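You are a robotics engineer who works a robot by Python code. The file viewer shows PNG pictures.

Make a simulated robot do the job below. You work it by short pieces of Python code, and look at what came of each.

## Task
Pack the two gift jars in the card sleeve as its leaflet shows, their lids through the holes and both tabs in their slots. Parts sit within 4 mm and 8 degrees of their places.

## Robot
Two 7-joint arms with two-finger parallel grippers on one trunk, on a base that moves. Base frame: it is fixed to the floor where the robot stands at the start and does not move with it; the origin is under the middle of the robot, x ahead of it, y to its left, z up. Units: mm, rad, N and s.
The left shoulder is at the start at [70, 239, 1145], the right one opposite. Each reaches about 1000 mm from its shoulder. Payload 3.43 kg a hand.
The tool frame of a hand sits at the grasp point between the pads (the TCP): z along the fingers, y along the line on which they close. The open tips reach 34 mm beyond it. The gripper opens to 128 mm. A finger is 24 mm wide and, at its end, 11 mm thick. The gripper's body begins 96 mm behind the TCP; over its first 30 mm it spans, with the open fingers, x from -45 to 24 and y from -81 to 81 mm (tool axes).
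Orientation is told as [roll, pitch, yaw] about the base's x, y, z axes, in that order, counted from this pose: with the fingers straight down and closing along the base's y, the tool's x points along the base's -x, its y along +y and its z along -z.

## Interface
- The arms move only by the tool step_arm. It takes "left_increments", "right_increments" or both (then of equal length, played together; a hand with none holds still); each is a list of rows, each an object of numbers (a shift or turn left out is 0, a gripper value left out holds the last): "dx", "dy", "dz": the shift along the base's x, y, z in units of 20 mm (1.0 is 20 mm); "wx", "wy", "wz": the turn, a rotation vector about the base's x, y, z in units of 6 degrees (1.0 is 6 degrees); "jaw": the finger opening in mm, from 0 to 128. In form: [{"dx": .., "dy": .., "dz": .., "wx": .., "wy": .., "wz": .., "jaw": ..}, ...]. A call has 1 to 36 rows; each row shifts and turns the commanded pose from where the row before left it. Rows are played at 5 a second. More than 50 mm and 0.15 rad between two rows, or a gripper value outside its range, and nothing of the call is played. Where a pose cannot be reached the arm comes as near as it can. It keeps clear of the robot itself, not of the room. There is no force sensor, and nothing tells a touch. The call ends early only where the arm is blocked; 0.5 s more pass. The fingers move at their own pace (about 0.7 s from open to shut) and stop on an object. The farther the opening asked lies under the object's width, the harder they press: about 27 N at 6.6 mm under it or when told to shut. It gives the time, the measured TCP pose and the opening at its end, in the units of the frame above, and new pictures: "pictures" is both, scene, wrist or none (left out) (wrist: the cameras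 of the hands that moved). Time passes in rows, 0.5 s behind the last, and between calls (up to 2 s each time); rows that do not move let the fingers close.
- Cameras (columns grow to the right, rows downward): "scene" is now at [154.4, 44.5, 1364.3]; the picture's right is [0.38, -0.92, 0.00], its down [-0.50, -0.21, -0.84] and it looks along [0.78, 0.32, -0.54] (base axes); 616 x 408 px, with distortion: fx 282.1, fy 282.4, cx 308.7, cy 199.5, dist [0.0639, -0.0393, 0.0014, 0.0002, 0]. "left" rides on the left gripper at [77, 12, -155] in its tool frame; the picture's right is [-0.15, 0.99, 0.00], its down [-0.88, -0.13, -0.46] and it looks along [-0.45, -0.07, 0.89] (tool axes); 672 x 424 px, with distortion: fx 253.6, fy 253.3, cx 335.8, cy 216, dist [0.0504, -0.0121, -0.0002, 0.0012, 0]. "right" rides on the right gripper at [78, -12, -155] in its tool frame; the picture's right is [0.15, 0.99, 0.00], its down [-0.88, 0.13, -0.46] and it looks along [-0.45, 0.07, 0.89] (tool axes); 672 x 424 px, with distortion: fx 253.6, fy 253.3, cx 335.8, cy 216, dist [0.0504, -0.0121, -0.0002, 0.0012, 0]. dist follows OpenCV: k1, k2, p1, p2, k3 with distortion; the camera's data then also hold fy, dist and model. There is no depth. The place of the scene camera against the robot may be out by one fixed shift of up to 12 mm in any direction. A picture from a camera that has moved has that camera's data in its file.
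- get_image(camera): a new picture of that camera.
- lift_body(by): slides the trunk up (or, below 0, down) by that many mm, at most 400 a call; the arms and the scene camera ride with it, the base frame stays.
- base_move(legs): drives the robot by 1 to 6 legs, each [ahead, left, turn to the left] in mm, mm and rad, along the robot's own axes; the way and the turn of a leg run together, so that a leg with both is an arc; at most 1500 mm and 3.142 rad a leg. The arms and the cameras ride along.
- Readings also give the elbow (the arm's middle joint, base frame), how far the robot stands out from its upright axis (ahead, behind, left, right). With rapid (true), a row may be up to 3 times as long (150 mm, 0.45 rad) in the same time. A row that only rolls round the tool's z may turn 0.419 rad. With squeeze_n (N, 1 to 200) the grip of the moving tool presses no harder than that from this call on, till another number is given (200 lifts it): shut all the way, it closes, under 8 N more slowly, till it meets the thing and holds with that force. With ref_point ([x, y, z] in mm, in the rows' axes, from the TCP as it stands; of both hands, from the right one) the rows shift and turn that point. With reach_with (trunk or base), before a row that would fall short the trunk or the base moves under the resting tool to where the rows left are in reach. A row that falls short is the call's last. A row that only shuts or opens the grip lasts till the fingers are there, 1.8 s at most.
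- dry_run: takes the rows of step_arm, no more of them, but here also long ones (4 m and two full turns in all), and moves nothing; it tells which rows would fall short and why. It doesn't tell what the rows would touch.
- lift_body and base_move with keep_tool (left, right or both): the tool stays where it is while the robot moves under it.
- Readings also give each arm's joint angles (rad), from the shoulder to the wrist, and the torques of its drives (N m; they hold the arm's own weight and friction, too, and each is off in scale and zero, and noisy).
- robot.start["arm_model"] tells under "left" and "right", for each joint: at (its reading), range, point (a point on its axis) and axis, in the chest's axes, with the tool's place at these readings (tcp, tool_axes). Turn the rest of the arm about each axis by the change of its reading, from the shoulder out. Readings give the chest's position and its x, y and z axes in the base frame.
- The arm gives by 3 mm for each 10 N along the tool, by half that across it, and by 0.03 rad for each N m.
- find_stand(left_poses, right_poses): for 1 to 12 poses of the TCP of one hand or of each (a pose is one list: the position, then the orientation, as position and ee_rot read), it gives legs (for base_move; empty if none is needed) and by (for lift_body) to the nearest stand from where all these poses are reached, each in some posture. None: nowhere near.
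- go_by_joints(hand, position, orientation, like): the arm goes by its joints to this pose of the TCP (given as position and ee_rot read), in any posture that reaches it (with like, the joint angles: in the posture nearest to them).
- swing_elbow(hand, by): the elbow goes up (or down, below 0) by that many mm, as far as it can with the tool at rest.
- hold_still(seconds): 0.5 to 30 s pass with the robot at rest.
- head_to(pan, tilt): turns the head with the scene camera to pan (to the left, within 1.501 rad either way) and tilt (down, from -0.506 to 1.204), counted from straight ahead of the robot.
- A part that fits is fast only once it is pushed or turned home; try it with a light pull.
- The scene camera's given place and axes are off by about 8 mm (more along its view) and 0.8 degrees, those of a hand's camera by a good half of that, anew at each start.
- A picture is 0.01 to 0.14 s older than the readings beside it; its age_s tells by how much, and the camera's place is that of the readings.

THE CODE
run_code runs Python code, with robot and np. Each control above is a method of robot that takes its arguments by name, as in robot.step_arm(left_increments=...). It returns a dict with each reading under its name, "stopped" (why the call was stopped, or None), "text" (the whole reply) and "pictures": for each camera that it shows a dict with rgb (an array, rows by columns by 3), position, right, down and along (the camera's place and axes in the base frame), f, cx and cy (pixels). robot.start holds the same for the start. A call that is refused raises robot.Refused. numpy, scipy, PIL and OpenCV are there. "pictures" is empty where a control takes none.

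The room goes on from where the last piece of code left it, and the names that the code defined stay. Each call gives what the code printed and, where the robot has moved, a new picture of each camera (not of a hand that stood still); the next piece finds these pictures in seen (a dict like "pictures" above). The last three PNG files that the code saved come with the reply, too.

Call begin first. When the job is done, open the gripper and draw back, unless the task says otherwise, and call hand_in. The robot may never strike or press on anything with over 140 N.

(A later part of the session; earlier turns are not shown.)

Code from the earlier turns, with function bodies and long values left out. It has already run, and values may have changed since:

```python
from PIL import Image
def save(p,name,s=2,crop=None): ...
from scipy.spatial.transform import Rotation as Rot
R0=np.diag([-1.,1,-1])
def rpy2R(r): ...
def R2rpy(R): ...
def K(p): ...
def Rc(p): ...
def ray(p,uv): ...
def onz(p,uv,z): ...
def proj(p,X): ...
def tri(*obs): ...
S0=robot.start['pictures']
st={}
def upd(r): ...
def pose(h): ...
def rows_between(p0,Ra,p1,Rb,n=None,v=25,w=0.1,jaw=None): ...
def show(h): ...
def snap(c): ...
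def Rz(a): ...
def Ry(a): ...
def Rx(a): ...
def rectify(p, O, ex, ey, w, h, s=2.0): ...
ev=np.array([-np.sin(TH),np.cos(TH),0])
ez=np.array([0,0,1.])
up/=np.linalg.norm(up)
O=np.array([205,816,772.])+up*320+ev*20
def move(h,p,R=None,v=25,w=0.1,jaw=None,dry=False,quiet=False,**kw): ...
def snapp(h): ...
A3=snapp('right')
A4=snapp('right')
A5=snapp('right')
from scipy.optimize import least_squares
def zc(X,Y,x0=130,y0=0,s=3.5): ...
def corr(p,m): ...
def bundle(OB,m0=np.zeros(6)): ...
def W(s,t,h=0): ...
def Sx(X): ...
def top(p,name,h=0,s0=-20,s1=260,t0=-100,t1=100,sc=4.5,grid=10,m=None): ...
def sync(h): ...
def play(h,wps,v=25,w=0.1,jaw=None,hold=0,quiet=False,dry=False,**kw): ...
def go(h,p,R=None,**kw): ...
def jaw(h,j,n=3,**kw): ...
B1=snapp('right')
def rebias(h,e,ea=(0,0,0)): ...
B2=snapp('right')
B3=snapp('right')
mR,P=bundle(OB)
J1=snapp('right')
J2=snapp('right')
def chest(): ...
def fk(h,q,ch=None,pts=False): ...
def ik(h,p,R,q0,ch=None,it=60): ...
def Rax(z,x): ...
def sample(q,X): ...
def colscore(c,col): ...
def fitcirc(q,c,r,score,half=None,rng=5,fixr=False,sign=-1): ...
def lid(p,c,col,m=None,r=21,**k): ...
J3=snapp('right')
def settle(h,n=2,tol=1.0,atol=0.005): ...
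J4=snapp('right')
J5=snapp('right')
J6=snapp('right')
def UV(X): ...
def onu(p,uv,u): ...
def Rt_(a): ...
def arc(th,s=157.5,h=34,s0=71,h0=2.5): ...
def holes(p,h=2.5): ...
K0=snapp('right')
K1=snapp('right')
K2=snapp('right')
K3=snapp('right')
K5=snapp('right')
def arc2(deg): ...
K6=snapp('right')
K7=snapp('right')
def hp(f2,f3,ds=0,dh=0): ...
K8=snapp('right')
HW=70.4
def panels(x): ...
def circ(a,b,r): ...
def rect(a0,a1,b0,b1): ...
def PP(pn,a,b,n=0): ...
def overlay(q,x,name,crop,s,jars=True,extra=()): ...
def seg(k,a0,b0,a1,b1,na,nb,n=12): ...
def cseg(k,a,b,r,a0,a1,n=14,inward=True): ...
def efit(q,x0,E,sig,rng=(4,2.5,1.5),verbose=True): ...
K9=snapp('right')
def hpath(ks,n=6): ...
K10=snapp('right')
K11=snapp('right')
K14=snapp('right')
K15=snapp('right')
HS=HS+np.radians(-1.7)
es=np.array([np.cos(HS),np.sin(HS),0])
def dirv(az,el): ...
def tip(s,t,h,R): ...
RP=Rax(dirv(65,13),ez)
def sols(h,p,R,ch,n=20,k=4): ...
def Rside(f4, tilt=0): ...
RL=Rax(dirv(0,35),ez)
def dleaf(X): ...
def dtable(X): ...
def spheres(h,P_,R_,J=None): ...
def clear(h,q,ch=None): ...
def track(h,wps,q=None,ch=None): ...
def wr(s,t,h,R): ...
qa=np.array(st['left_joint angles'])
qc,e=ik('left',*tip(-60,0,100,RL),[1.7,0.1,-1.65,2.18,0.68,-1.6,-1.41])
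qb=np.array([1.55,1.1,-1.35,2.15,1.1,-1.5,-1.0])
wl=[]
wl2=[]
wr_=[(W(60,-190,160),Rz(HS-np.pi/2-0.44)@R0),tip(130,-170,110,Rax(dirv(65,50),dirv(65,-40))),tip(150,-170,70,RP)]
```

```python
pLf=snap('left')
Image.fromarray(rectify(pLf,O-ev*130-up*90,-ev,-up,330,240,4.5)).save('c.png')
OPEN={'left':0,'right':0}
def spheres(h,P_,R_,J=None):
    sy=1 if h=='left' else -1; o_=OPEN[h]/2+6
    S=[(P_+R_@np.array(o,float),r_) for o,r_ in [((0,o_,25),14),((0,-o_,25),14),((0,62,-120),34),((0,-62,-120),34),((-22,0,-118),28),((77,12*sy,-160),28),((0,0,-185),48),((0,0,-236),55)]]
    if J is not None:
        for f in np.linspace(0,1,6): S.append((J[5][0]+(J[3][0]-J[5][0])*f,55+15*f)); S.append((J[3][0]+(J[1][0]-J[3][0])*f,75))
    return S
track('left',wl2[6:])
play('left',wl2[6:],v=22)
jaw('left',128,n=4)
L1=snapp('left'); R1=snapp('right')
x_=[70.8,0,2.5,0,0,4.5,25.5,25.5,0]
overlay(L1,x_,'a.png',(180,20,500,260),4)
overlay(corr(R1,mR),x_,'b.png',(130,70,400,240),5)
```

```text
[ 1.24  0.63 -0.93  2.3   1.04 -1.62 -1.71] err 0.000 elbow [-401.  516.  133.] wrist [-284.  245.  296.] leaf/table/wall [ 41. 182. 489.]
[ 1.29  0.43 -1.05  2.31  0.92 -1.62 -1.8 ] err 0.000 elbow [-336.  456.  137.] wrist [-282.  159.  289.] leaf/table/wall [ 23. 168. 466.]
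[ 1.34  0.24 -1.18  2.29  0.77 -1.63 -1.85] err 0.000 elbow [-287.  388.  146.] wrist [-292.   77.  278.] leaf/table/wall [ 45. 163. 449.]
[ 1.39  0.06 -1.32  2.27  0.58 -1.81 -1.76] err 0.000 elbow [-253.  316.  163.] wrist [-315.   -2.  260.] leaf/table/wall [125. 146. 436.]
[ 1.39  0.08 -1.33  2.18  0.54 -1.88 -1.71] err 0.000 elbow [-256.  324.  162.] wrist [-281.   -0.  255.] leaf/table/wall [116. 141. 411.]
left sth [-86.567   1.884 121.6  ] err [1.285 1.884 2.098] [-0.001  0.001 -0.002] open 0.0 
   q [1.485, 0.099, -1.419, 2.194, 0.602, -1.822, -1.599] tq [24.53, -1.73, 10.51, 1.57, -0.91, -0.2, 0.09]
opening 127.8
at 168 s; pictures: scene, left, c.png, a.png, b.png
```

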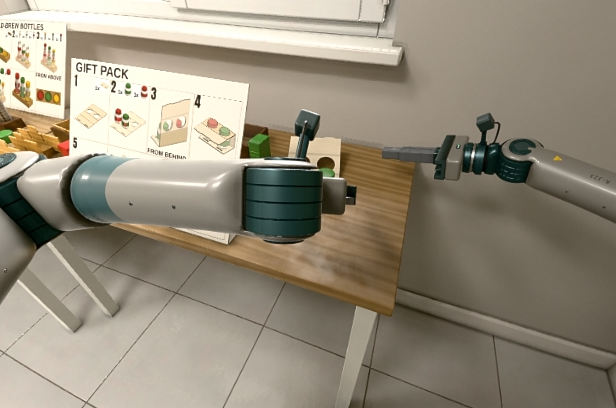

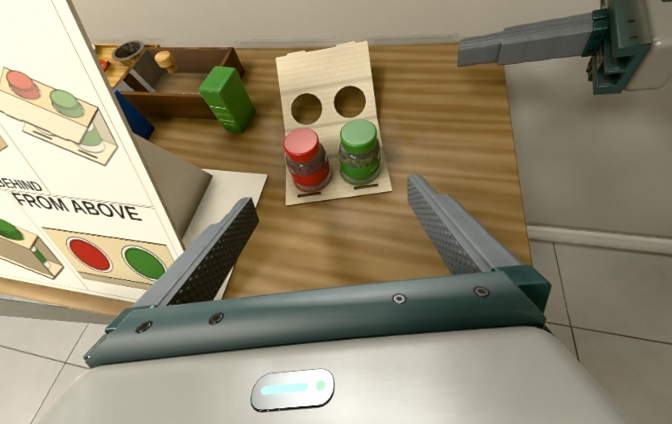

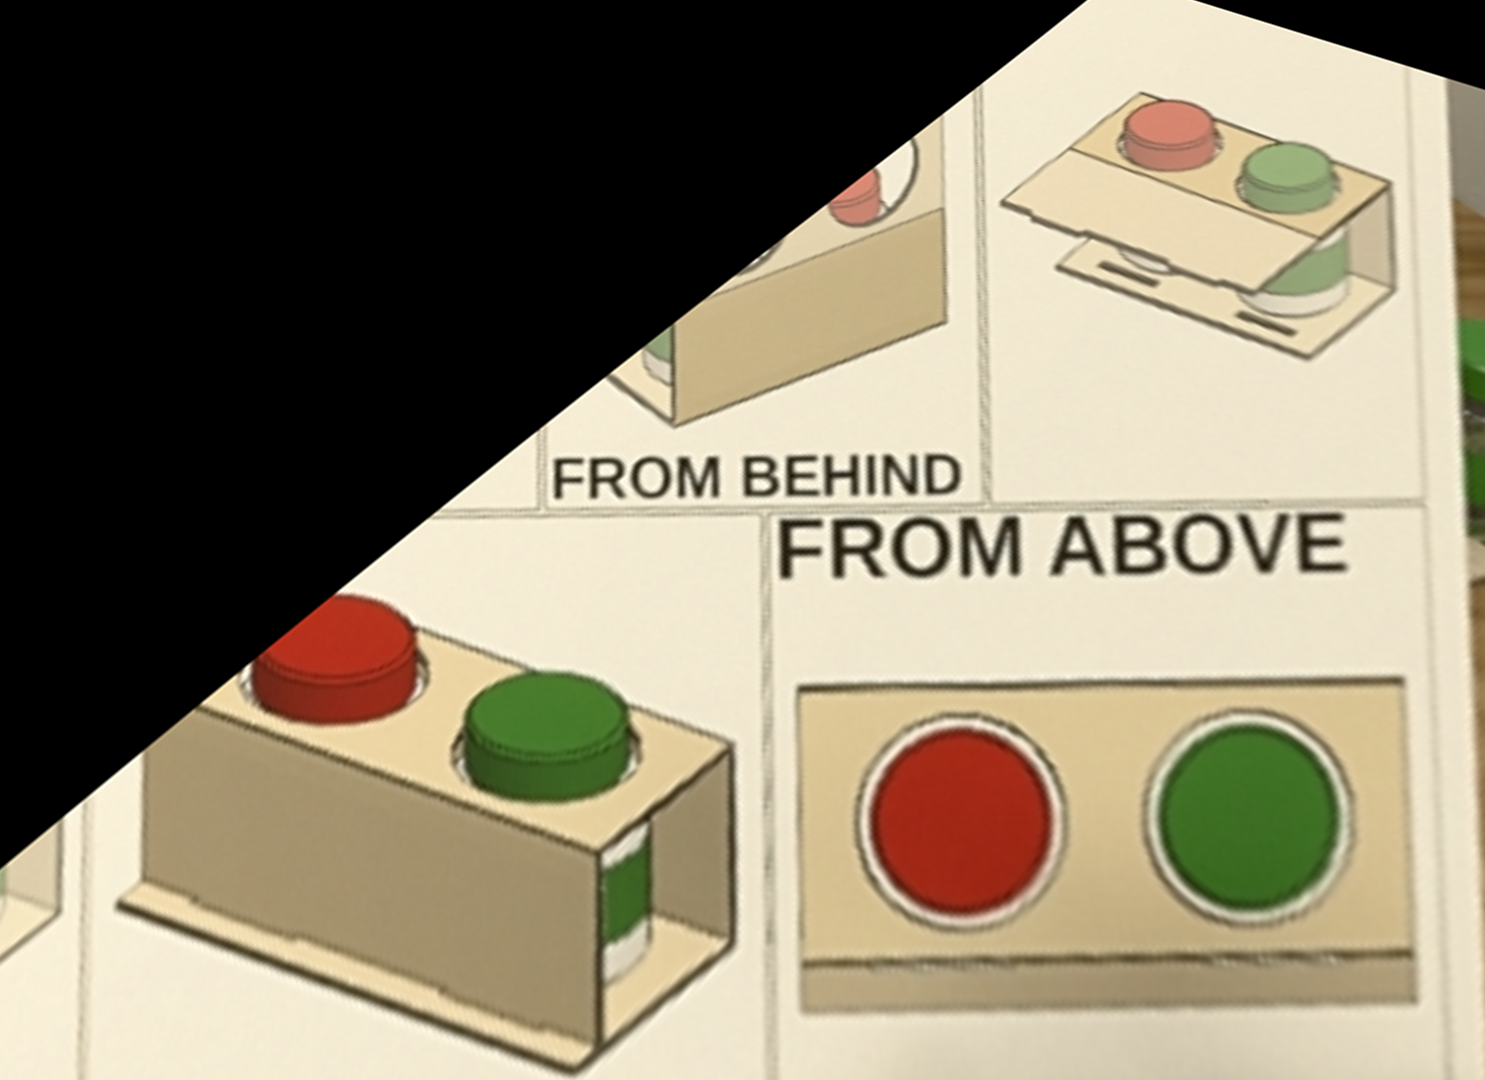

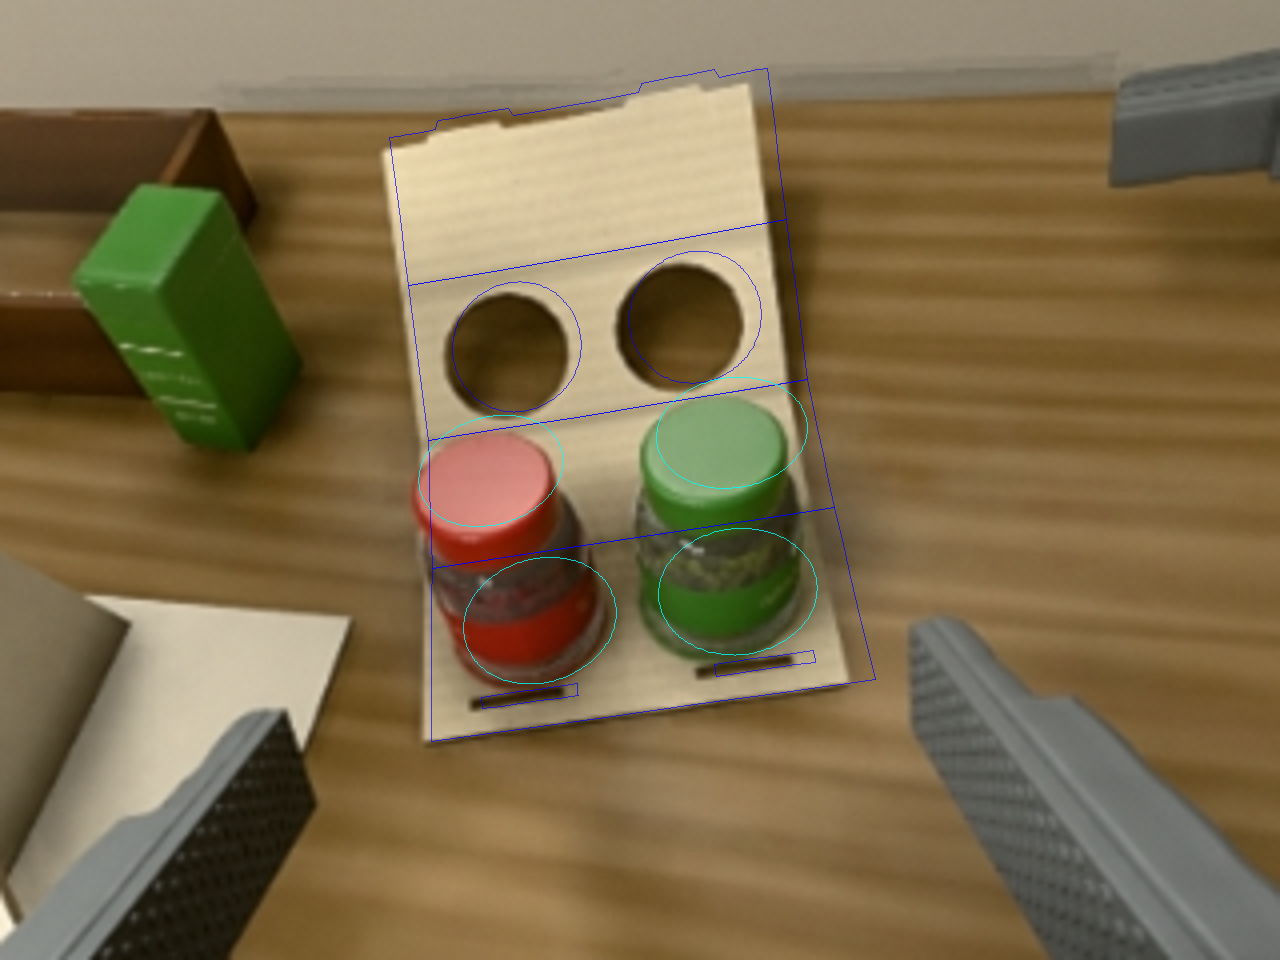

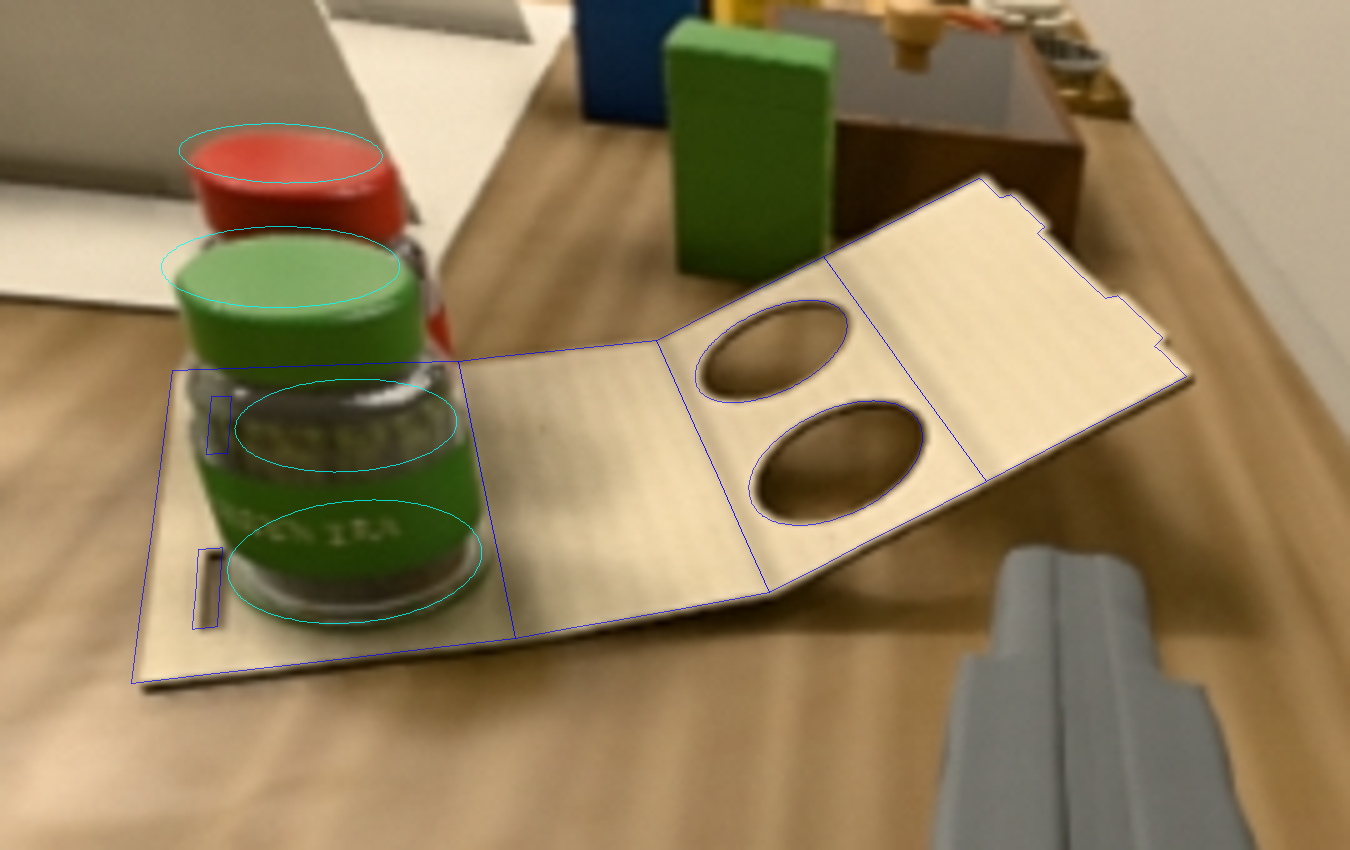

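```python
def toolcam(h,m):
    # mean camera pose in the tool frame
    ps=[p for p in (A3,A4,A5,B1,B2,B3,J1,J2,J3,J4,J5,J6,K0,K1,K2,K3,K5,K6,K7,K8,K9,K10,K11,K14,K15)] if h=='right' else None
    if ps:
        pos=np.mean([p['R'].T@(p['position']-p['tcp']) for p in ps],0); Rm=Rot.from_matrix([p['R'].T@Rc(p) for p in ps]).mean().as_matrix()
    else:
        pos=TCL[0]; Rm=TCL[1]
    q=dict(A3); q['position']=pos; q['right'],q['down'],q['along']=Rm.T; return corr(q,m)
tr=toolcam('right',mR); print(tr['position'])
for uv,y in [((298,143),-64.1),((298,282),-64.1),((1135,262),64.1),((1094,389),64.1)]:
    o,d=ray(tr,zc(*uv,200,140,5)); print('on y',o+d*(y-o[1])/d[1],'on z=34',o+d*(34-o[2])/d[2])
Ls=[(S0['left'],np.array(robot.start['left_position']),rpy2R(robot.start['left_ee_rot'])),(L1,L1['tcp'],L1['R'])]
for p,t_,R_ in Ls: print(R_.T@(p['position']-t_))
TCL=(np.array([77,12,-155.5]),Rot.from_matrix([R_.T@Rc(p) for p,t_,R_ in Ls]).mean().as_matrix())
tl=toolcam('left',np.zeros(6))
for uv,y in [((287,711),-64),((315,803),-64),((910,628),64),((912,722),64)]:
    o,d=ray(tl,zc(*uv,180,20,4)); print('L on y',o+d*(y-o[1])/d[1],'on z=34',o+d*(34-o[2])/d[2])
Eside=seg(3,3,HW,53,HW,0,1)+seg(3,3,-HW,53,-HW,0,-1)+seg(3,55.5,-20,55.5,20,1,0)+seg(2,3,HW,55,HW,0,1)+seg(2,3,-HW,55,-HW,0,-1)+seg(1,3,HW,55,HW,0,1)+seg(1,3,-HW,55,-HW,0,-1)+seg(0,3,-HW,68,-HW,0,-1)+seg(0,0,-68,0,30,-1,0)+cseg(2,29.3,33.2,24.1,0,340)+cseg(2,29.3,-33.2,24.1,0,340)
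xr=efit(corr(R1,mR),x_,Eside,np.array([20,20,3,5,0.01,20,20,20,0.5]),rng=(3,2,1.5))
```

```text
[  74.224  -15.056 -156.724]
on y [ 13.124 -64.1    26.377] on z=34 [ 10.58  -66.142  34.   ]
on y [ -9.154 -64.1    26.324] on z=34 [-12.651 -66.157  34.   ]
on y [11.349 64.1   28.351] on z=34 [ 9.43  66.516 34.   ]
on y [-10.92   64.1    28.121] on z=34 [-13.628  66.617  34.   ]
[  76.434   11.177 -154.777]
[  78.667   12.997 -156.267]
L on y [ 10.258 -64.     26.397] on z=34 [  7.469 -67.176  34.   ]
L on y [ -9.618 -64.     25.407] on z=34 [-13.732 -67.61   34.   ]
L on y [-3.725 64.    62.303] on z=34 [ 6.765 57.243 34.   ]
L on y [-26.582  64.     61.963] on z=34 [-13.263  57.313  34.   ]
x [72.1 -0.8  2.2 -0.2 -0.   5.2 25.9 26.   0.1] sd [0.1 0.3 0.2 0.1 0.  0.2 0.2 0.3 0.1] n 136 med 0.11046029748915115
at 168 s; pictures: none, as the robot has not moved
```

```python
mR=mR.copy(); mR[:3]+=3.5*np.array([0,-0.46,0.89])
tr=toolcam('right',mR)
for uv,y in [((298,143),-64.1),((298,282),-64.1),((1135,262),64.1),((1094,389),64.1)]:
    o,d=ray(tr,zc(*uv,200,140,5)); print('on y',o+d*(y-o[1])/d[1])
xr=efit(corr(R1,mR),x_,Eside,np.array([20,20,3,5,0.01,20,20,20,0.5]),rng=(3,2,1.5))
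xk=np.array([71.3,0,1.8,0,0,5,25.8,25.8,0]); pn=panels(xk)
kp=[((423,742),PP(pn[0],0,HW)),((848,683),PP(pn[0],0,-HW)),((383,153),PP(pn[3],55.5,HW)),((750,85),PP(pn[3],55.5,-HW)),((507,355),PP(pn[2],29.3,33.2)),((680,327),PP(pn[2],29.3,-33.2)),((517,698),PP(pn[0],11.75,38)),((745,667),PP(pn[0],11.75,-38))]
fp=[((287,711),(11.5,-64,31)),((315,803),(-10.7,-64,31)),((910,628),(11.5,64,31)),((912,722),(-10.7,64,31))]
def f(x):
    m=x[:6]; q=corr(L1,m+x[6:12]); t_=toolcam('left',m)
    return np.r_[np.concatenate([(proj(q,X)[0]-zc(*uv,180,20,4))/0.4 for uv,X in kp]),np.concatenate([(proj(t_,X)[0]-zc(*uv,180,20,4))/1.0 for uv,X in fp]),m[:3]/4,m[3:]/0.007,x[6:9]/2,x[9:]/0.003]
s=least_squares(f,np.zeros(12)); mL=s.x[:6]; print(mL,s.x[6:],s.fun.round(1))
overlay(corr(L1,mL),xk,'a.png',(180,20,500,260),4)
```

```text
on y [ 13.139 -64.1    29.881]
on y [ -9.14  -64.1    29.828]
on y [11.362 64.1   31.859]
on y [-10.907  64.1    31.629]
x [73.6  2.3  1.5 -0.2 -0.   5.2 26.  26.   0.1] sd [0.1 0.3 0.2 0.1 0.  0.2 0.2 0.3 0.1] n 136 med 0.10426861031444681
[ 4.738 -2.598 -9.904 -0.003 -0.001 -0.001] [ 0.704  1.382 -1.135 -0.001 -0.    -0.   ] [-0.3 -0.5  1.3 -0.1 -0.2 -0.8  0.2 -0.1 -0.4  1.1 -0.3  0.8  0.2  0.1 -0.6 -0.2 -0.4 -0.3  0.3  0.1  0.2 -1.   0.1  0.9  1.2 -0.6 -2.5 -0.4 -0.1 -0.2  0.4
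  0.7 -0.6 -0.5 -0.1 -0.1]
at 168 s; pictures: a.png
```

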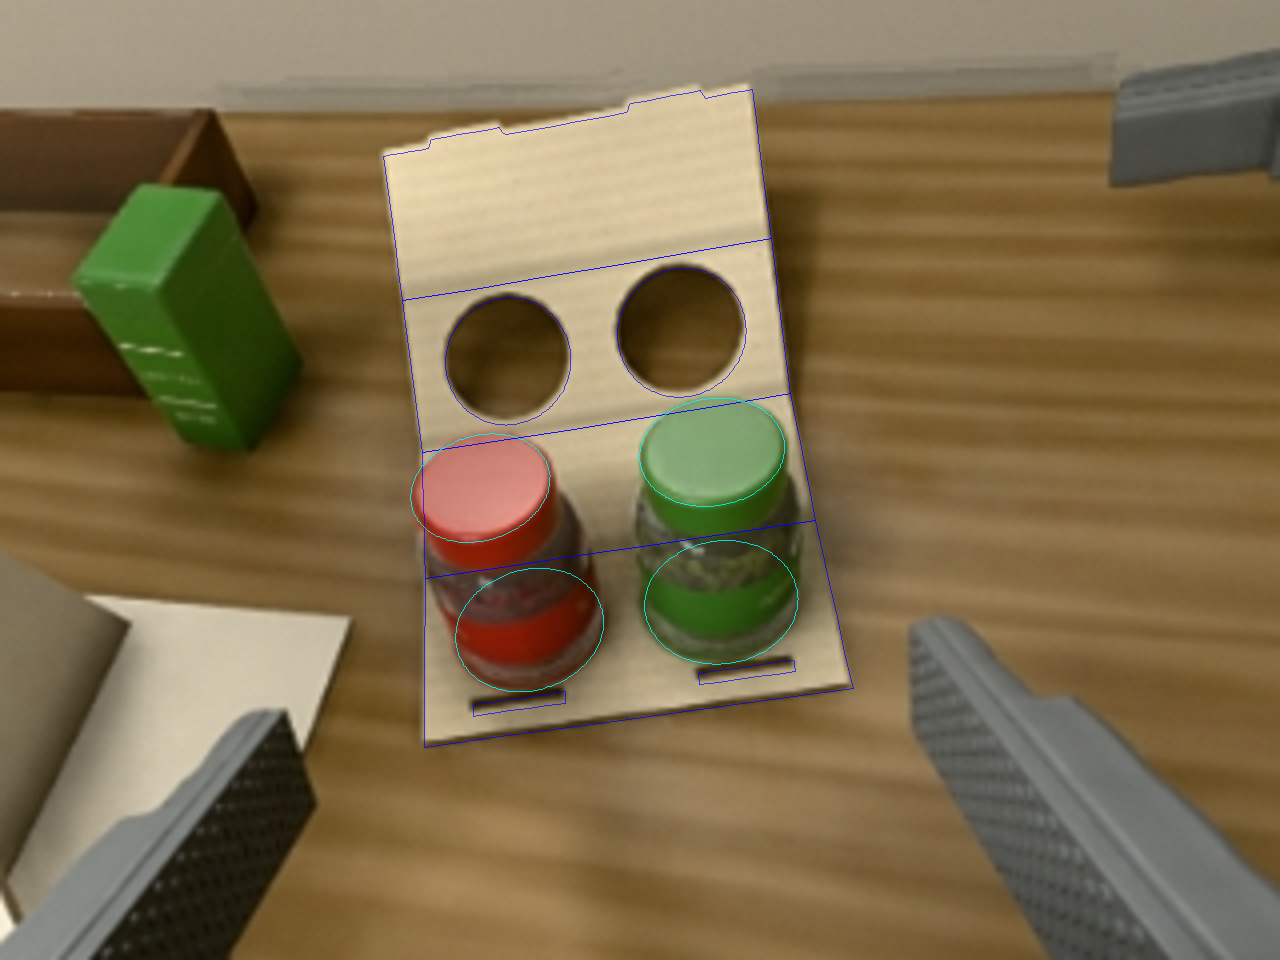

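```python
OPEN['left']=128
rebias('left',(1,1,1))
track('left',[tip(0,0,45,RL),tip(50,0,12,RL)])
go('left',*tip(0,0,40,RL),v=15)
L2=snapp('left')
Efront=seg(3,3,HW,53,HW,0,1)+seg(3,3,-HW,53,-HW,0,-1)+seg(2,3,HW,55,HW,0,1)+seg(2,3,-HW,55,-HW,0,-1)+seg(0,0,-55,0,55,-1,0)+seg(0,2,HW,20,HW,0,1,5)+seg(0,2,-HW,20,-HW,0,-1,5)+seg(3,55.5,-20,55.5,20,1,0)
def fingers(h,q,p,op):
    # fingertip outlines riding with the corrected camera
    tc=toolcam(h,mR if h=='right' else mL); Rt=Rc(q)@Rc(tc).T; t0=q['position']-Rt@tc['position']
    return t0,Rt,[[t0+Rt@np.array([x,sg*y,z]) for x,y,z in [(12,op/2,0),(12,op/2,32),(-12,op/2,32),(-12,op/2,0),(-12,op/2,32),(-12,op/2+11,32),(12,op/2+11,32),(12,op/2,32)]] for sg in(1,-1)]
q=corr(L2,mL); xl=efit(q,xk,Efront,np.array([20,20,3,5,0.01,3,3,3,0.5]),rng=(4,2,1.5))
t0,Rt,F=fingers('left',q,L2,128); print('tip by camera',Sx(t0+34*Rt[:,2]))
overlay(q,xl,'a.png',(180,20,500,280),4,extra=F)
```

```text
[ 1.41  0.12 -1.51  2.01  0.48 -1.62 -1.66] err 0.000 elbow [-257.  335.  169.] wrist [-221.   -0.  200.] leaf/table/wall [ 56.  86. 335.]
[ 1.38  0.1  -1.54  1.84  0.44 -1.47 -1.71] err 0.000 elbow [-257.  327.  153.] wrist [-171.   -0.  167.] leaf/table/wall [ 42.  53. 287.]
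left sth [-29.561   2.544  57.6  ] err [-1.71   2.544 -1.902] [0.001 0.003 0.001] open 127.8 
   q [1.412, 0.112, -1.518, 2.018, 0.478, -1.628, -1.653] tq [24.05, -2.24, 10.57, 2.4, -1.02, -0.07, -0.03]
x [74.7  0.8 -0.1 -0.2  0.   6.6 25.5 26.7 -0.4] sd [0.2 0.1 0.3 0.1 0.  0.6 0.7 0.5 0.3] n 82 med 0.10320593344032852
tip by camera [-1.034  1.77  39.23 ]
at 169 s; pictures: scene, left, a.png
```

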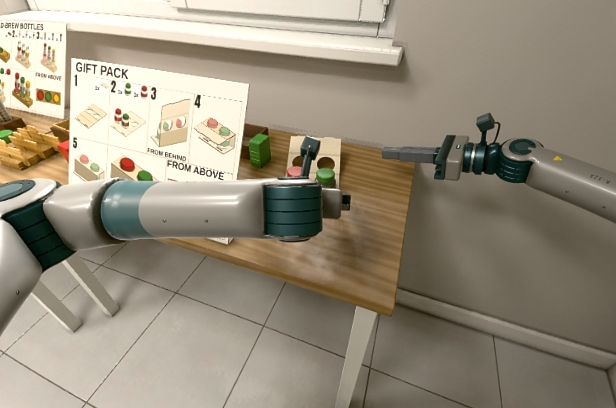

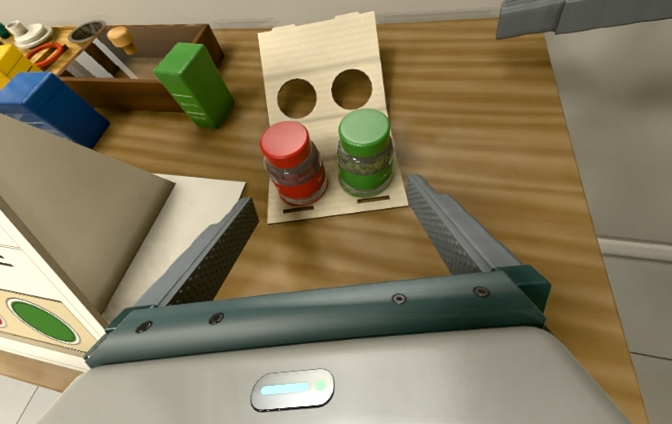

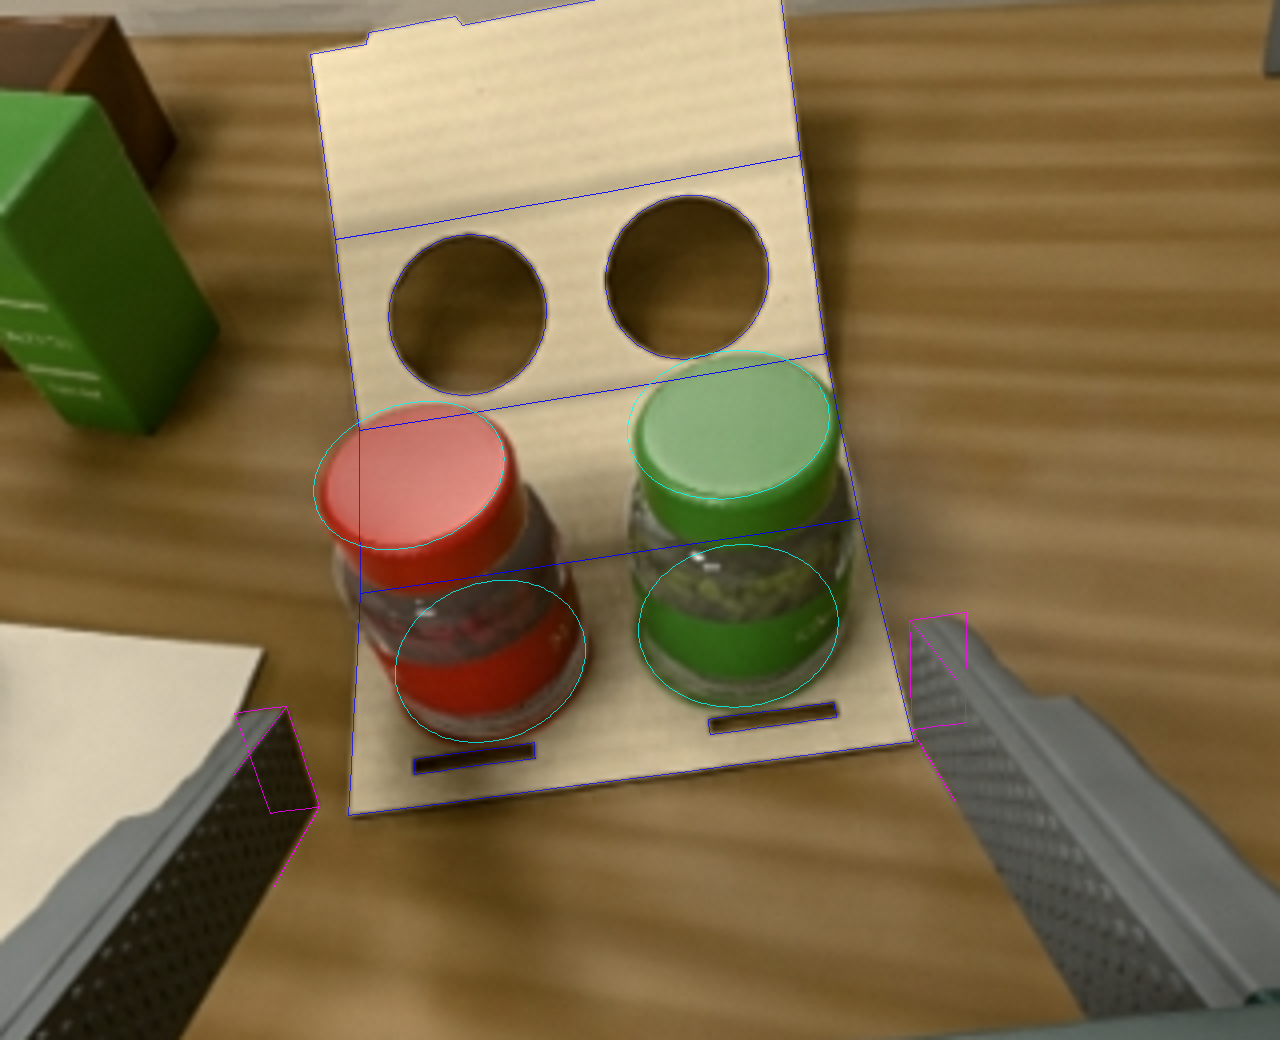

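```python
rebias('left',(-3,1.4,0))
go('left',*tip(20,0,25,RL),v=8,quiet=True)
go('left',*tip(50,0,22,RL),v=6)
L3=snapp('left'); R2=snapp('right')
q=corr(L3,mL)
Ef2=seg(2,3,HW,45,HW,0,1)+seg(2,3,-HW,45,-HW,0,-1)+seg(0,0,-45,0,45,-1,0)+cseg(2,29.3,33.2,24.1,-100,100)+cseg(2,29.3,-33.2,24.1,-100,100)
xl=efit(q,xl,Ef2,np.array([20,20,3,5,0.01,1,1,1,0.5]),rng=(4,2,1.5))
t0,Rt,F=fingers('left',q,L3,128); print('tip by camera',Sx(t0+34*Rt[:,2]))
overlay(q,xl,'a.png',(180,20,500,280),4,extra=F)
save(R2,'b.png',4,(60,40,400,260))
```

```text
left sth [24.287 -1.327 40.2  ] err [ 2.138 -1.327 -1.302] [ 0.001  0.003 -0.001] open 127.8 
   q [1.4, 0.086, -1.534, 1.838, 0.463, -1.485, -1.712] tq [26.66, -1.89, 11.64, 2.58, -0.89, 0.01, 0.01]
x [75.3  0.8  0.9 -0.   0.   6.3 26.3 26.7 -0.2] sd [0.3 0.2 0.8 0.2 0.  0.8 0.7 1.  0.2] n 64 med 0.11038406922609025
tip by camera [52.442 -2.25  21.909]
at 172 s; pictures: scene, left, a.png, b.png
```

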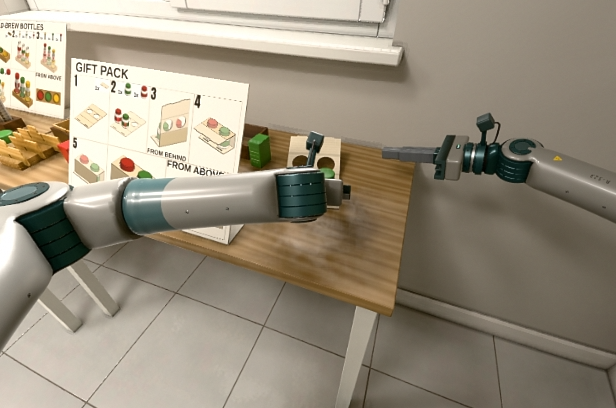

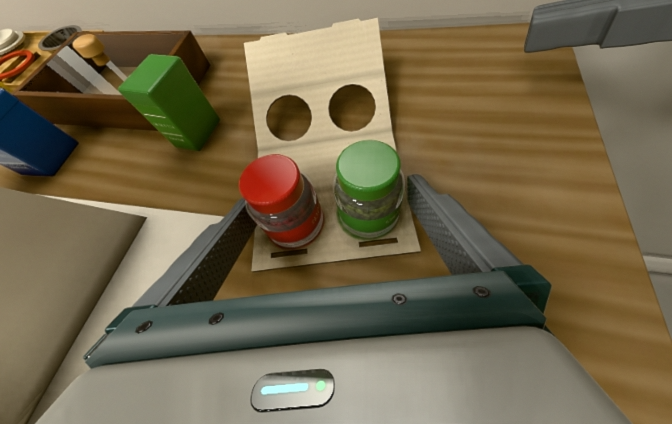

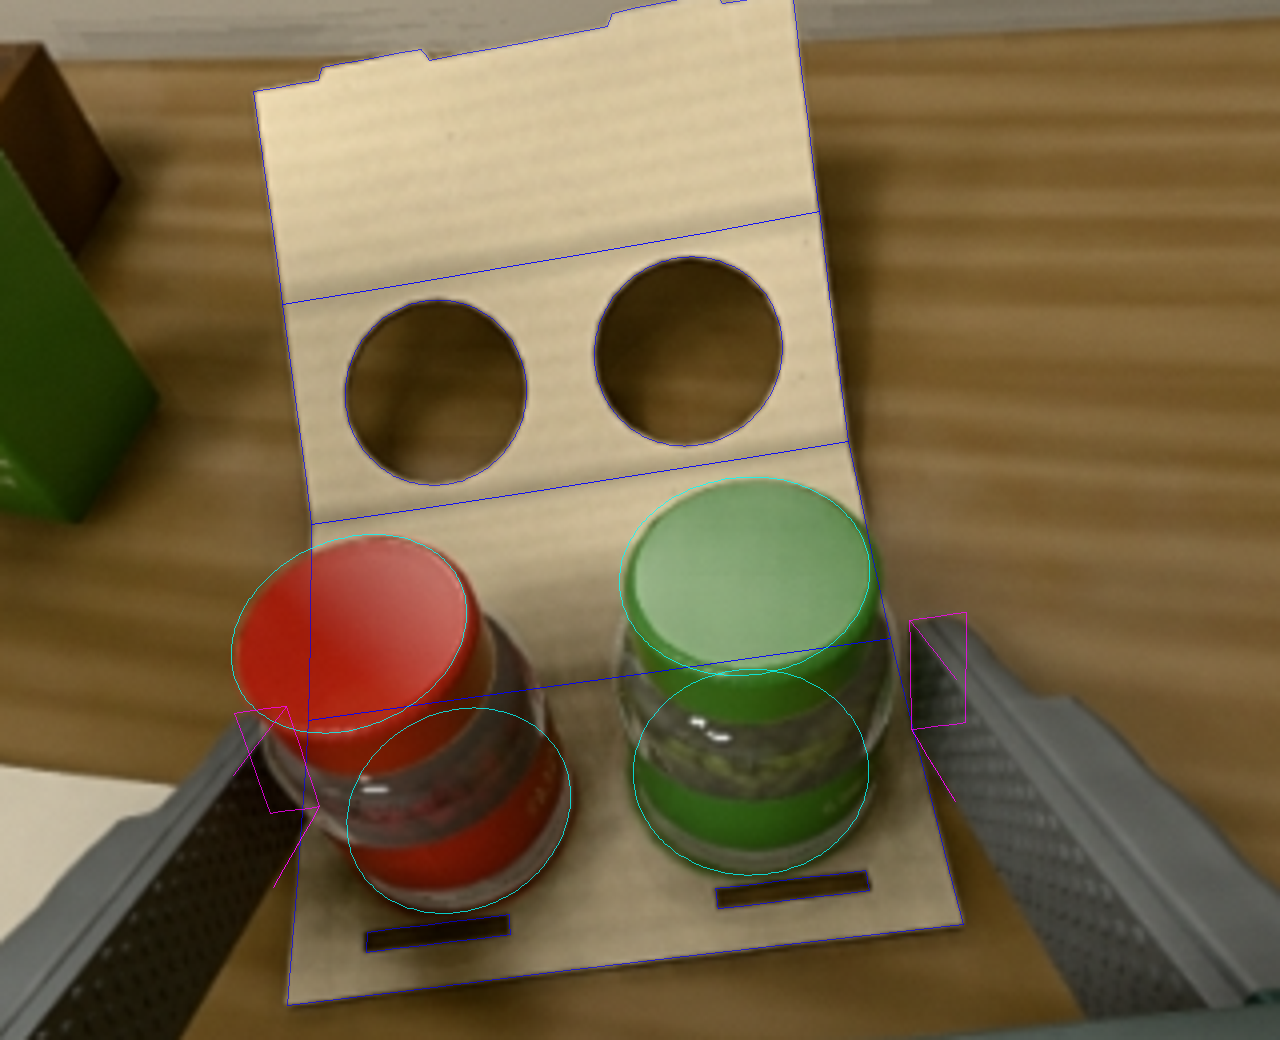

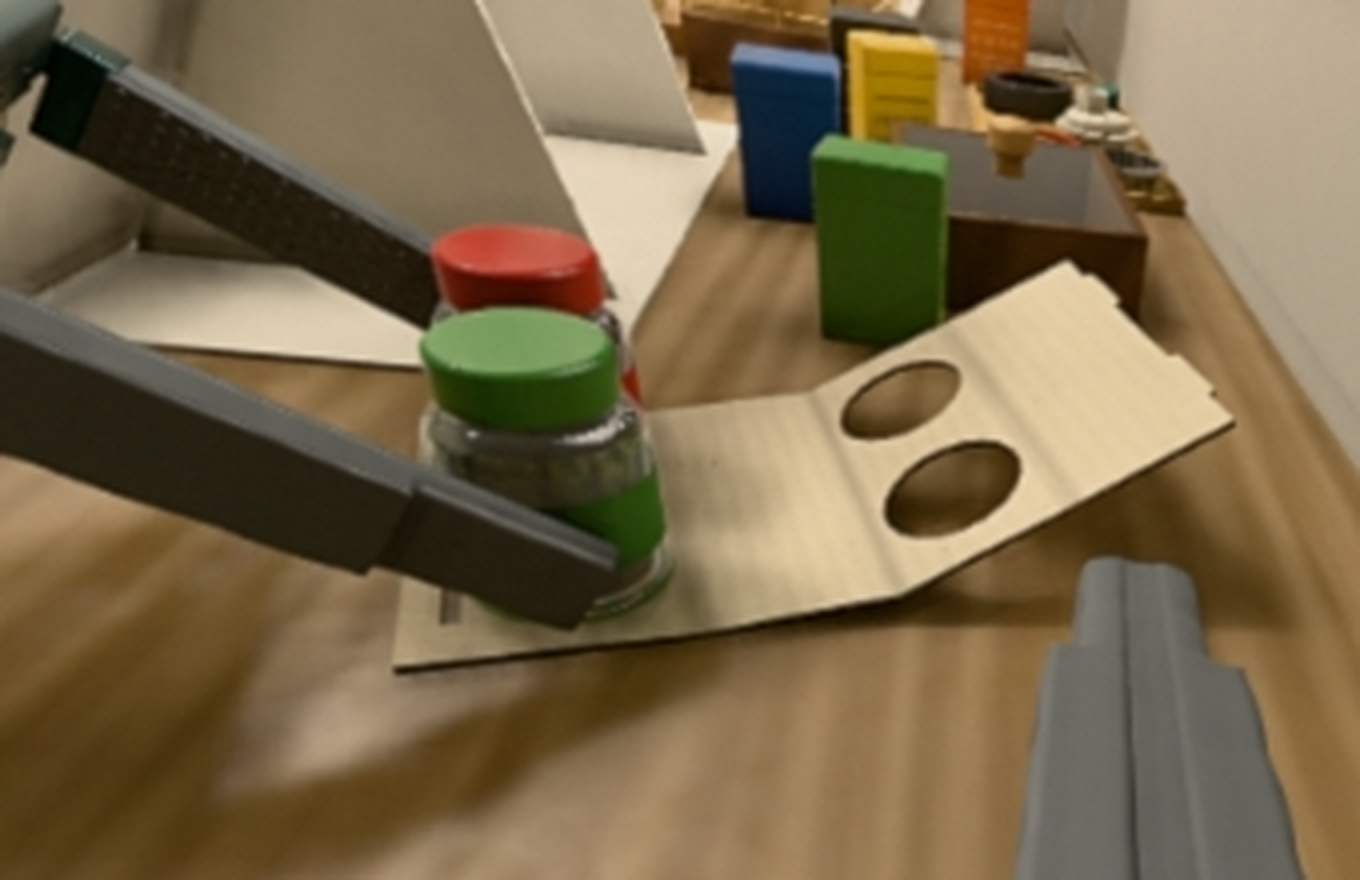

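```python
rebias('left',(-1,-2.3,0))
go('left',*tip(50,0,18,RL),v=2,quiet=True); print(Sx(pose('left')[0]),st['left_joint torques'])
for h in (15,13,11.5,10,9,8):
    go('left',*tip(50,0,h,RL),v=2,quiet=True); p_,R_=pose('left'); print(h,Sx(p_+34*R_[:,2]),st['left_joint torques'])
    if st['left_joint torques'][0]<23.6: break
L4=snapp('left'); R3=snapp('right')
q=corr(L4,mL)
xl=efit(q,xl,Ef2,np.array([20,20,3,5,0.01,1,1,1,0.5]),rng=(4,2,1.5))
t0,Rt,F=fingers('left',q,L4,128); print('tip by camera',Sx(t0+34*Rt[:,2]))
save(L4,'a.png',4,(180,20,500,280))
save(R3,'b.png',6,(100,80,320,230))
```

```text
[24.776  2.051 34.4  ] [25.47, -1.9, 11.11, 2.91, -1.02, 0.09, -0.02]
15 [52.055  0.022 12.845] [25.19, -2.3, 11.01, 3.15, -0.78, -0.13, 0.03]
13 [53.541 -0.029 11.645] [23.61, -1.56, 9.66, 2.8, -0.41, -0.05, 0.05]
11.5 [53.402  0.409 11.6  ] [23.2, -1.37, 9.47, 2.66, -0.21, -0.09, -0.01]
x [74.5  1.3  0.6 -0.3  0.   6.  26.2 26.7 -0.3] sd [0.2 0.2 0.7 0.2 0.  0.7 0.6 1.  0.2] n 64 med 0.10774486867777175
tip by camera [53.951  0.076 12.829]
at 175 s; pictures: scene, left, a.png, b.png
```

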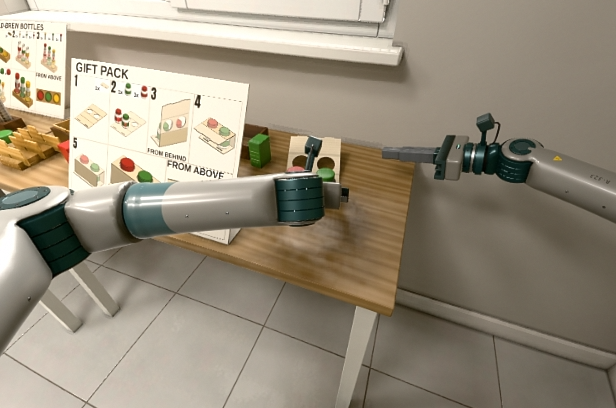

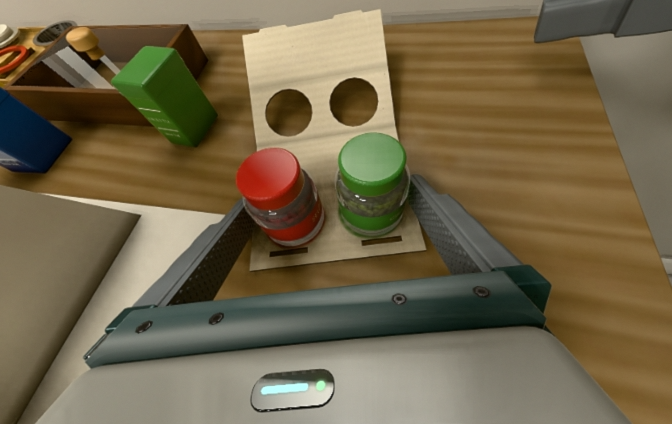

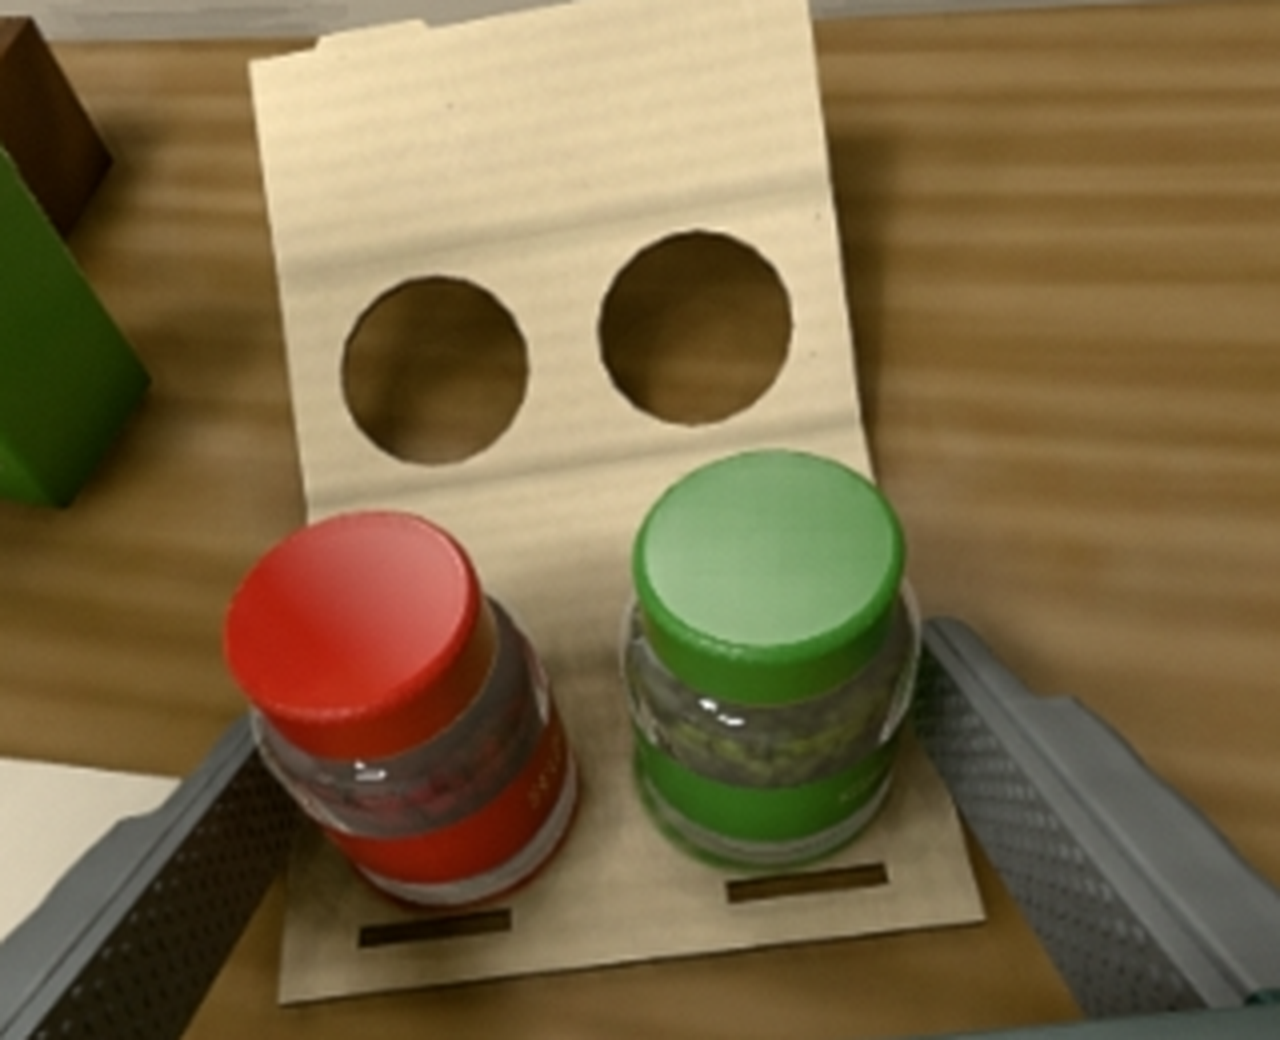

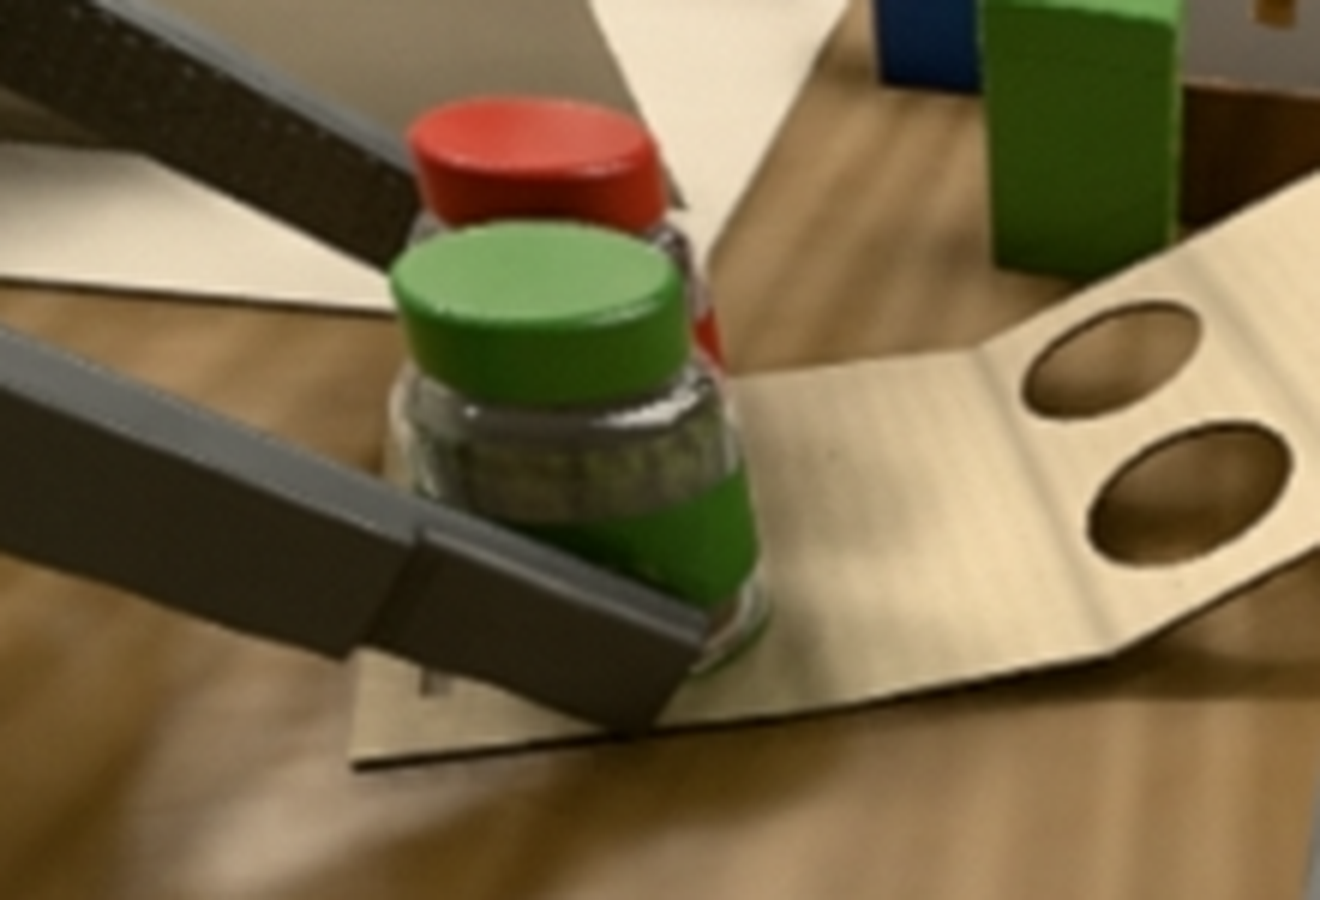

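```python
go('left',*tip(50,0,9.5,RL),v=2,quiet=True); print(st['left_joint torques'])
RP=Rax(dirv(65,14),ez)
wr_=[tip(185,-130,40,RP),tip(200,-100,24,RP)]
track('right',wr_+[tip(226,-45,23,RP)])
play('right',wr_,v=12)
R4=snapp('right'); L5=snapp('left')
q=corr(R4,mR); t0,Rt,F=fingers('right',q,R4,0); print('tip by camera',Sx(t0+34*Rt[:,2]))
Es2=seg(3,3,HW,53,HW,0,1)+seg(3,3,-HW,53,-HW,0,-1)+seg(3,55.5,-20,55.5,20,1,0)+seg(2,3,HW,55,HW,0,1)+seg(2,3,-HW,55,-HW,0,-1)+seg(1,3,HW,55,HW,0,1)+seg(1,3,-HW,55,-HW,0,-1)+cseg(2,29.3,33.2,24.1,0,340)+cseg(2,29.3,-33.2,24.1,0,340)
xr=efit(q,xr,Es2,np.array([20,20,3,5,0.01,20,20,20,0.5]),rng=(4,2,1.5))
overlay(q,xr,'a.png',(60,30,460,260),3.5,extra=F)
```

```text
[19.61, -1.11, 7.0, 2.59, 0.92, -0.19, 0.0]
[ 1.03  1.11 -1.13  1.54 -0.68  0.46 -1.19] err 0.000 elbow [-201. -562.  132.] wrist [  74. -367.  105.] leaf/table/wall [348.  29.  75.]
[ 1.04  1.04 -1.15  1.48 -0.7   0.44 -1.19] err 0.000 elbow [-183. -536.  120.] wrist [  89. -337.   89.] leaf/table/wall [340.  11.  69.]
[ 1.12  0.91 -1.22  1.38 -0.76  0.42 -1.14] err 0.000 elbow [-150. -490.  116.] wrist [ 115. -282.   88.] leaf/table/wall [302.  10.  60.]
right sth [ 185.55  -129.785   30.8  ] err [-0.508  0.114 -1.425] [ 0.002  0.003 -0.003] open 0.2 
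   q [1.028, 1.045, -1.133, 1.496, -0.705, 0.438, -1.189] tq [20.34, 10.76, 9.92, 2.57, 0.29, -1.01, 0.03]
tip by camera [199.927 -99.228  22.709]
x [73.3  3.   0.7 -0.1 -0.   5.6 25.7 26.1  0.1] sd [0.2 0.5 0.3 0.1 0.  0.2 0.2 0.2 0.1] n 112 med 0.10637636300208693
at 179 s; pictures: scene, right, a.png
```

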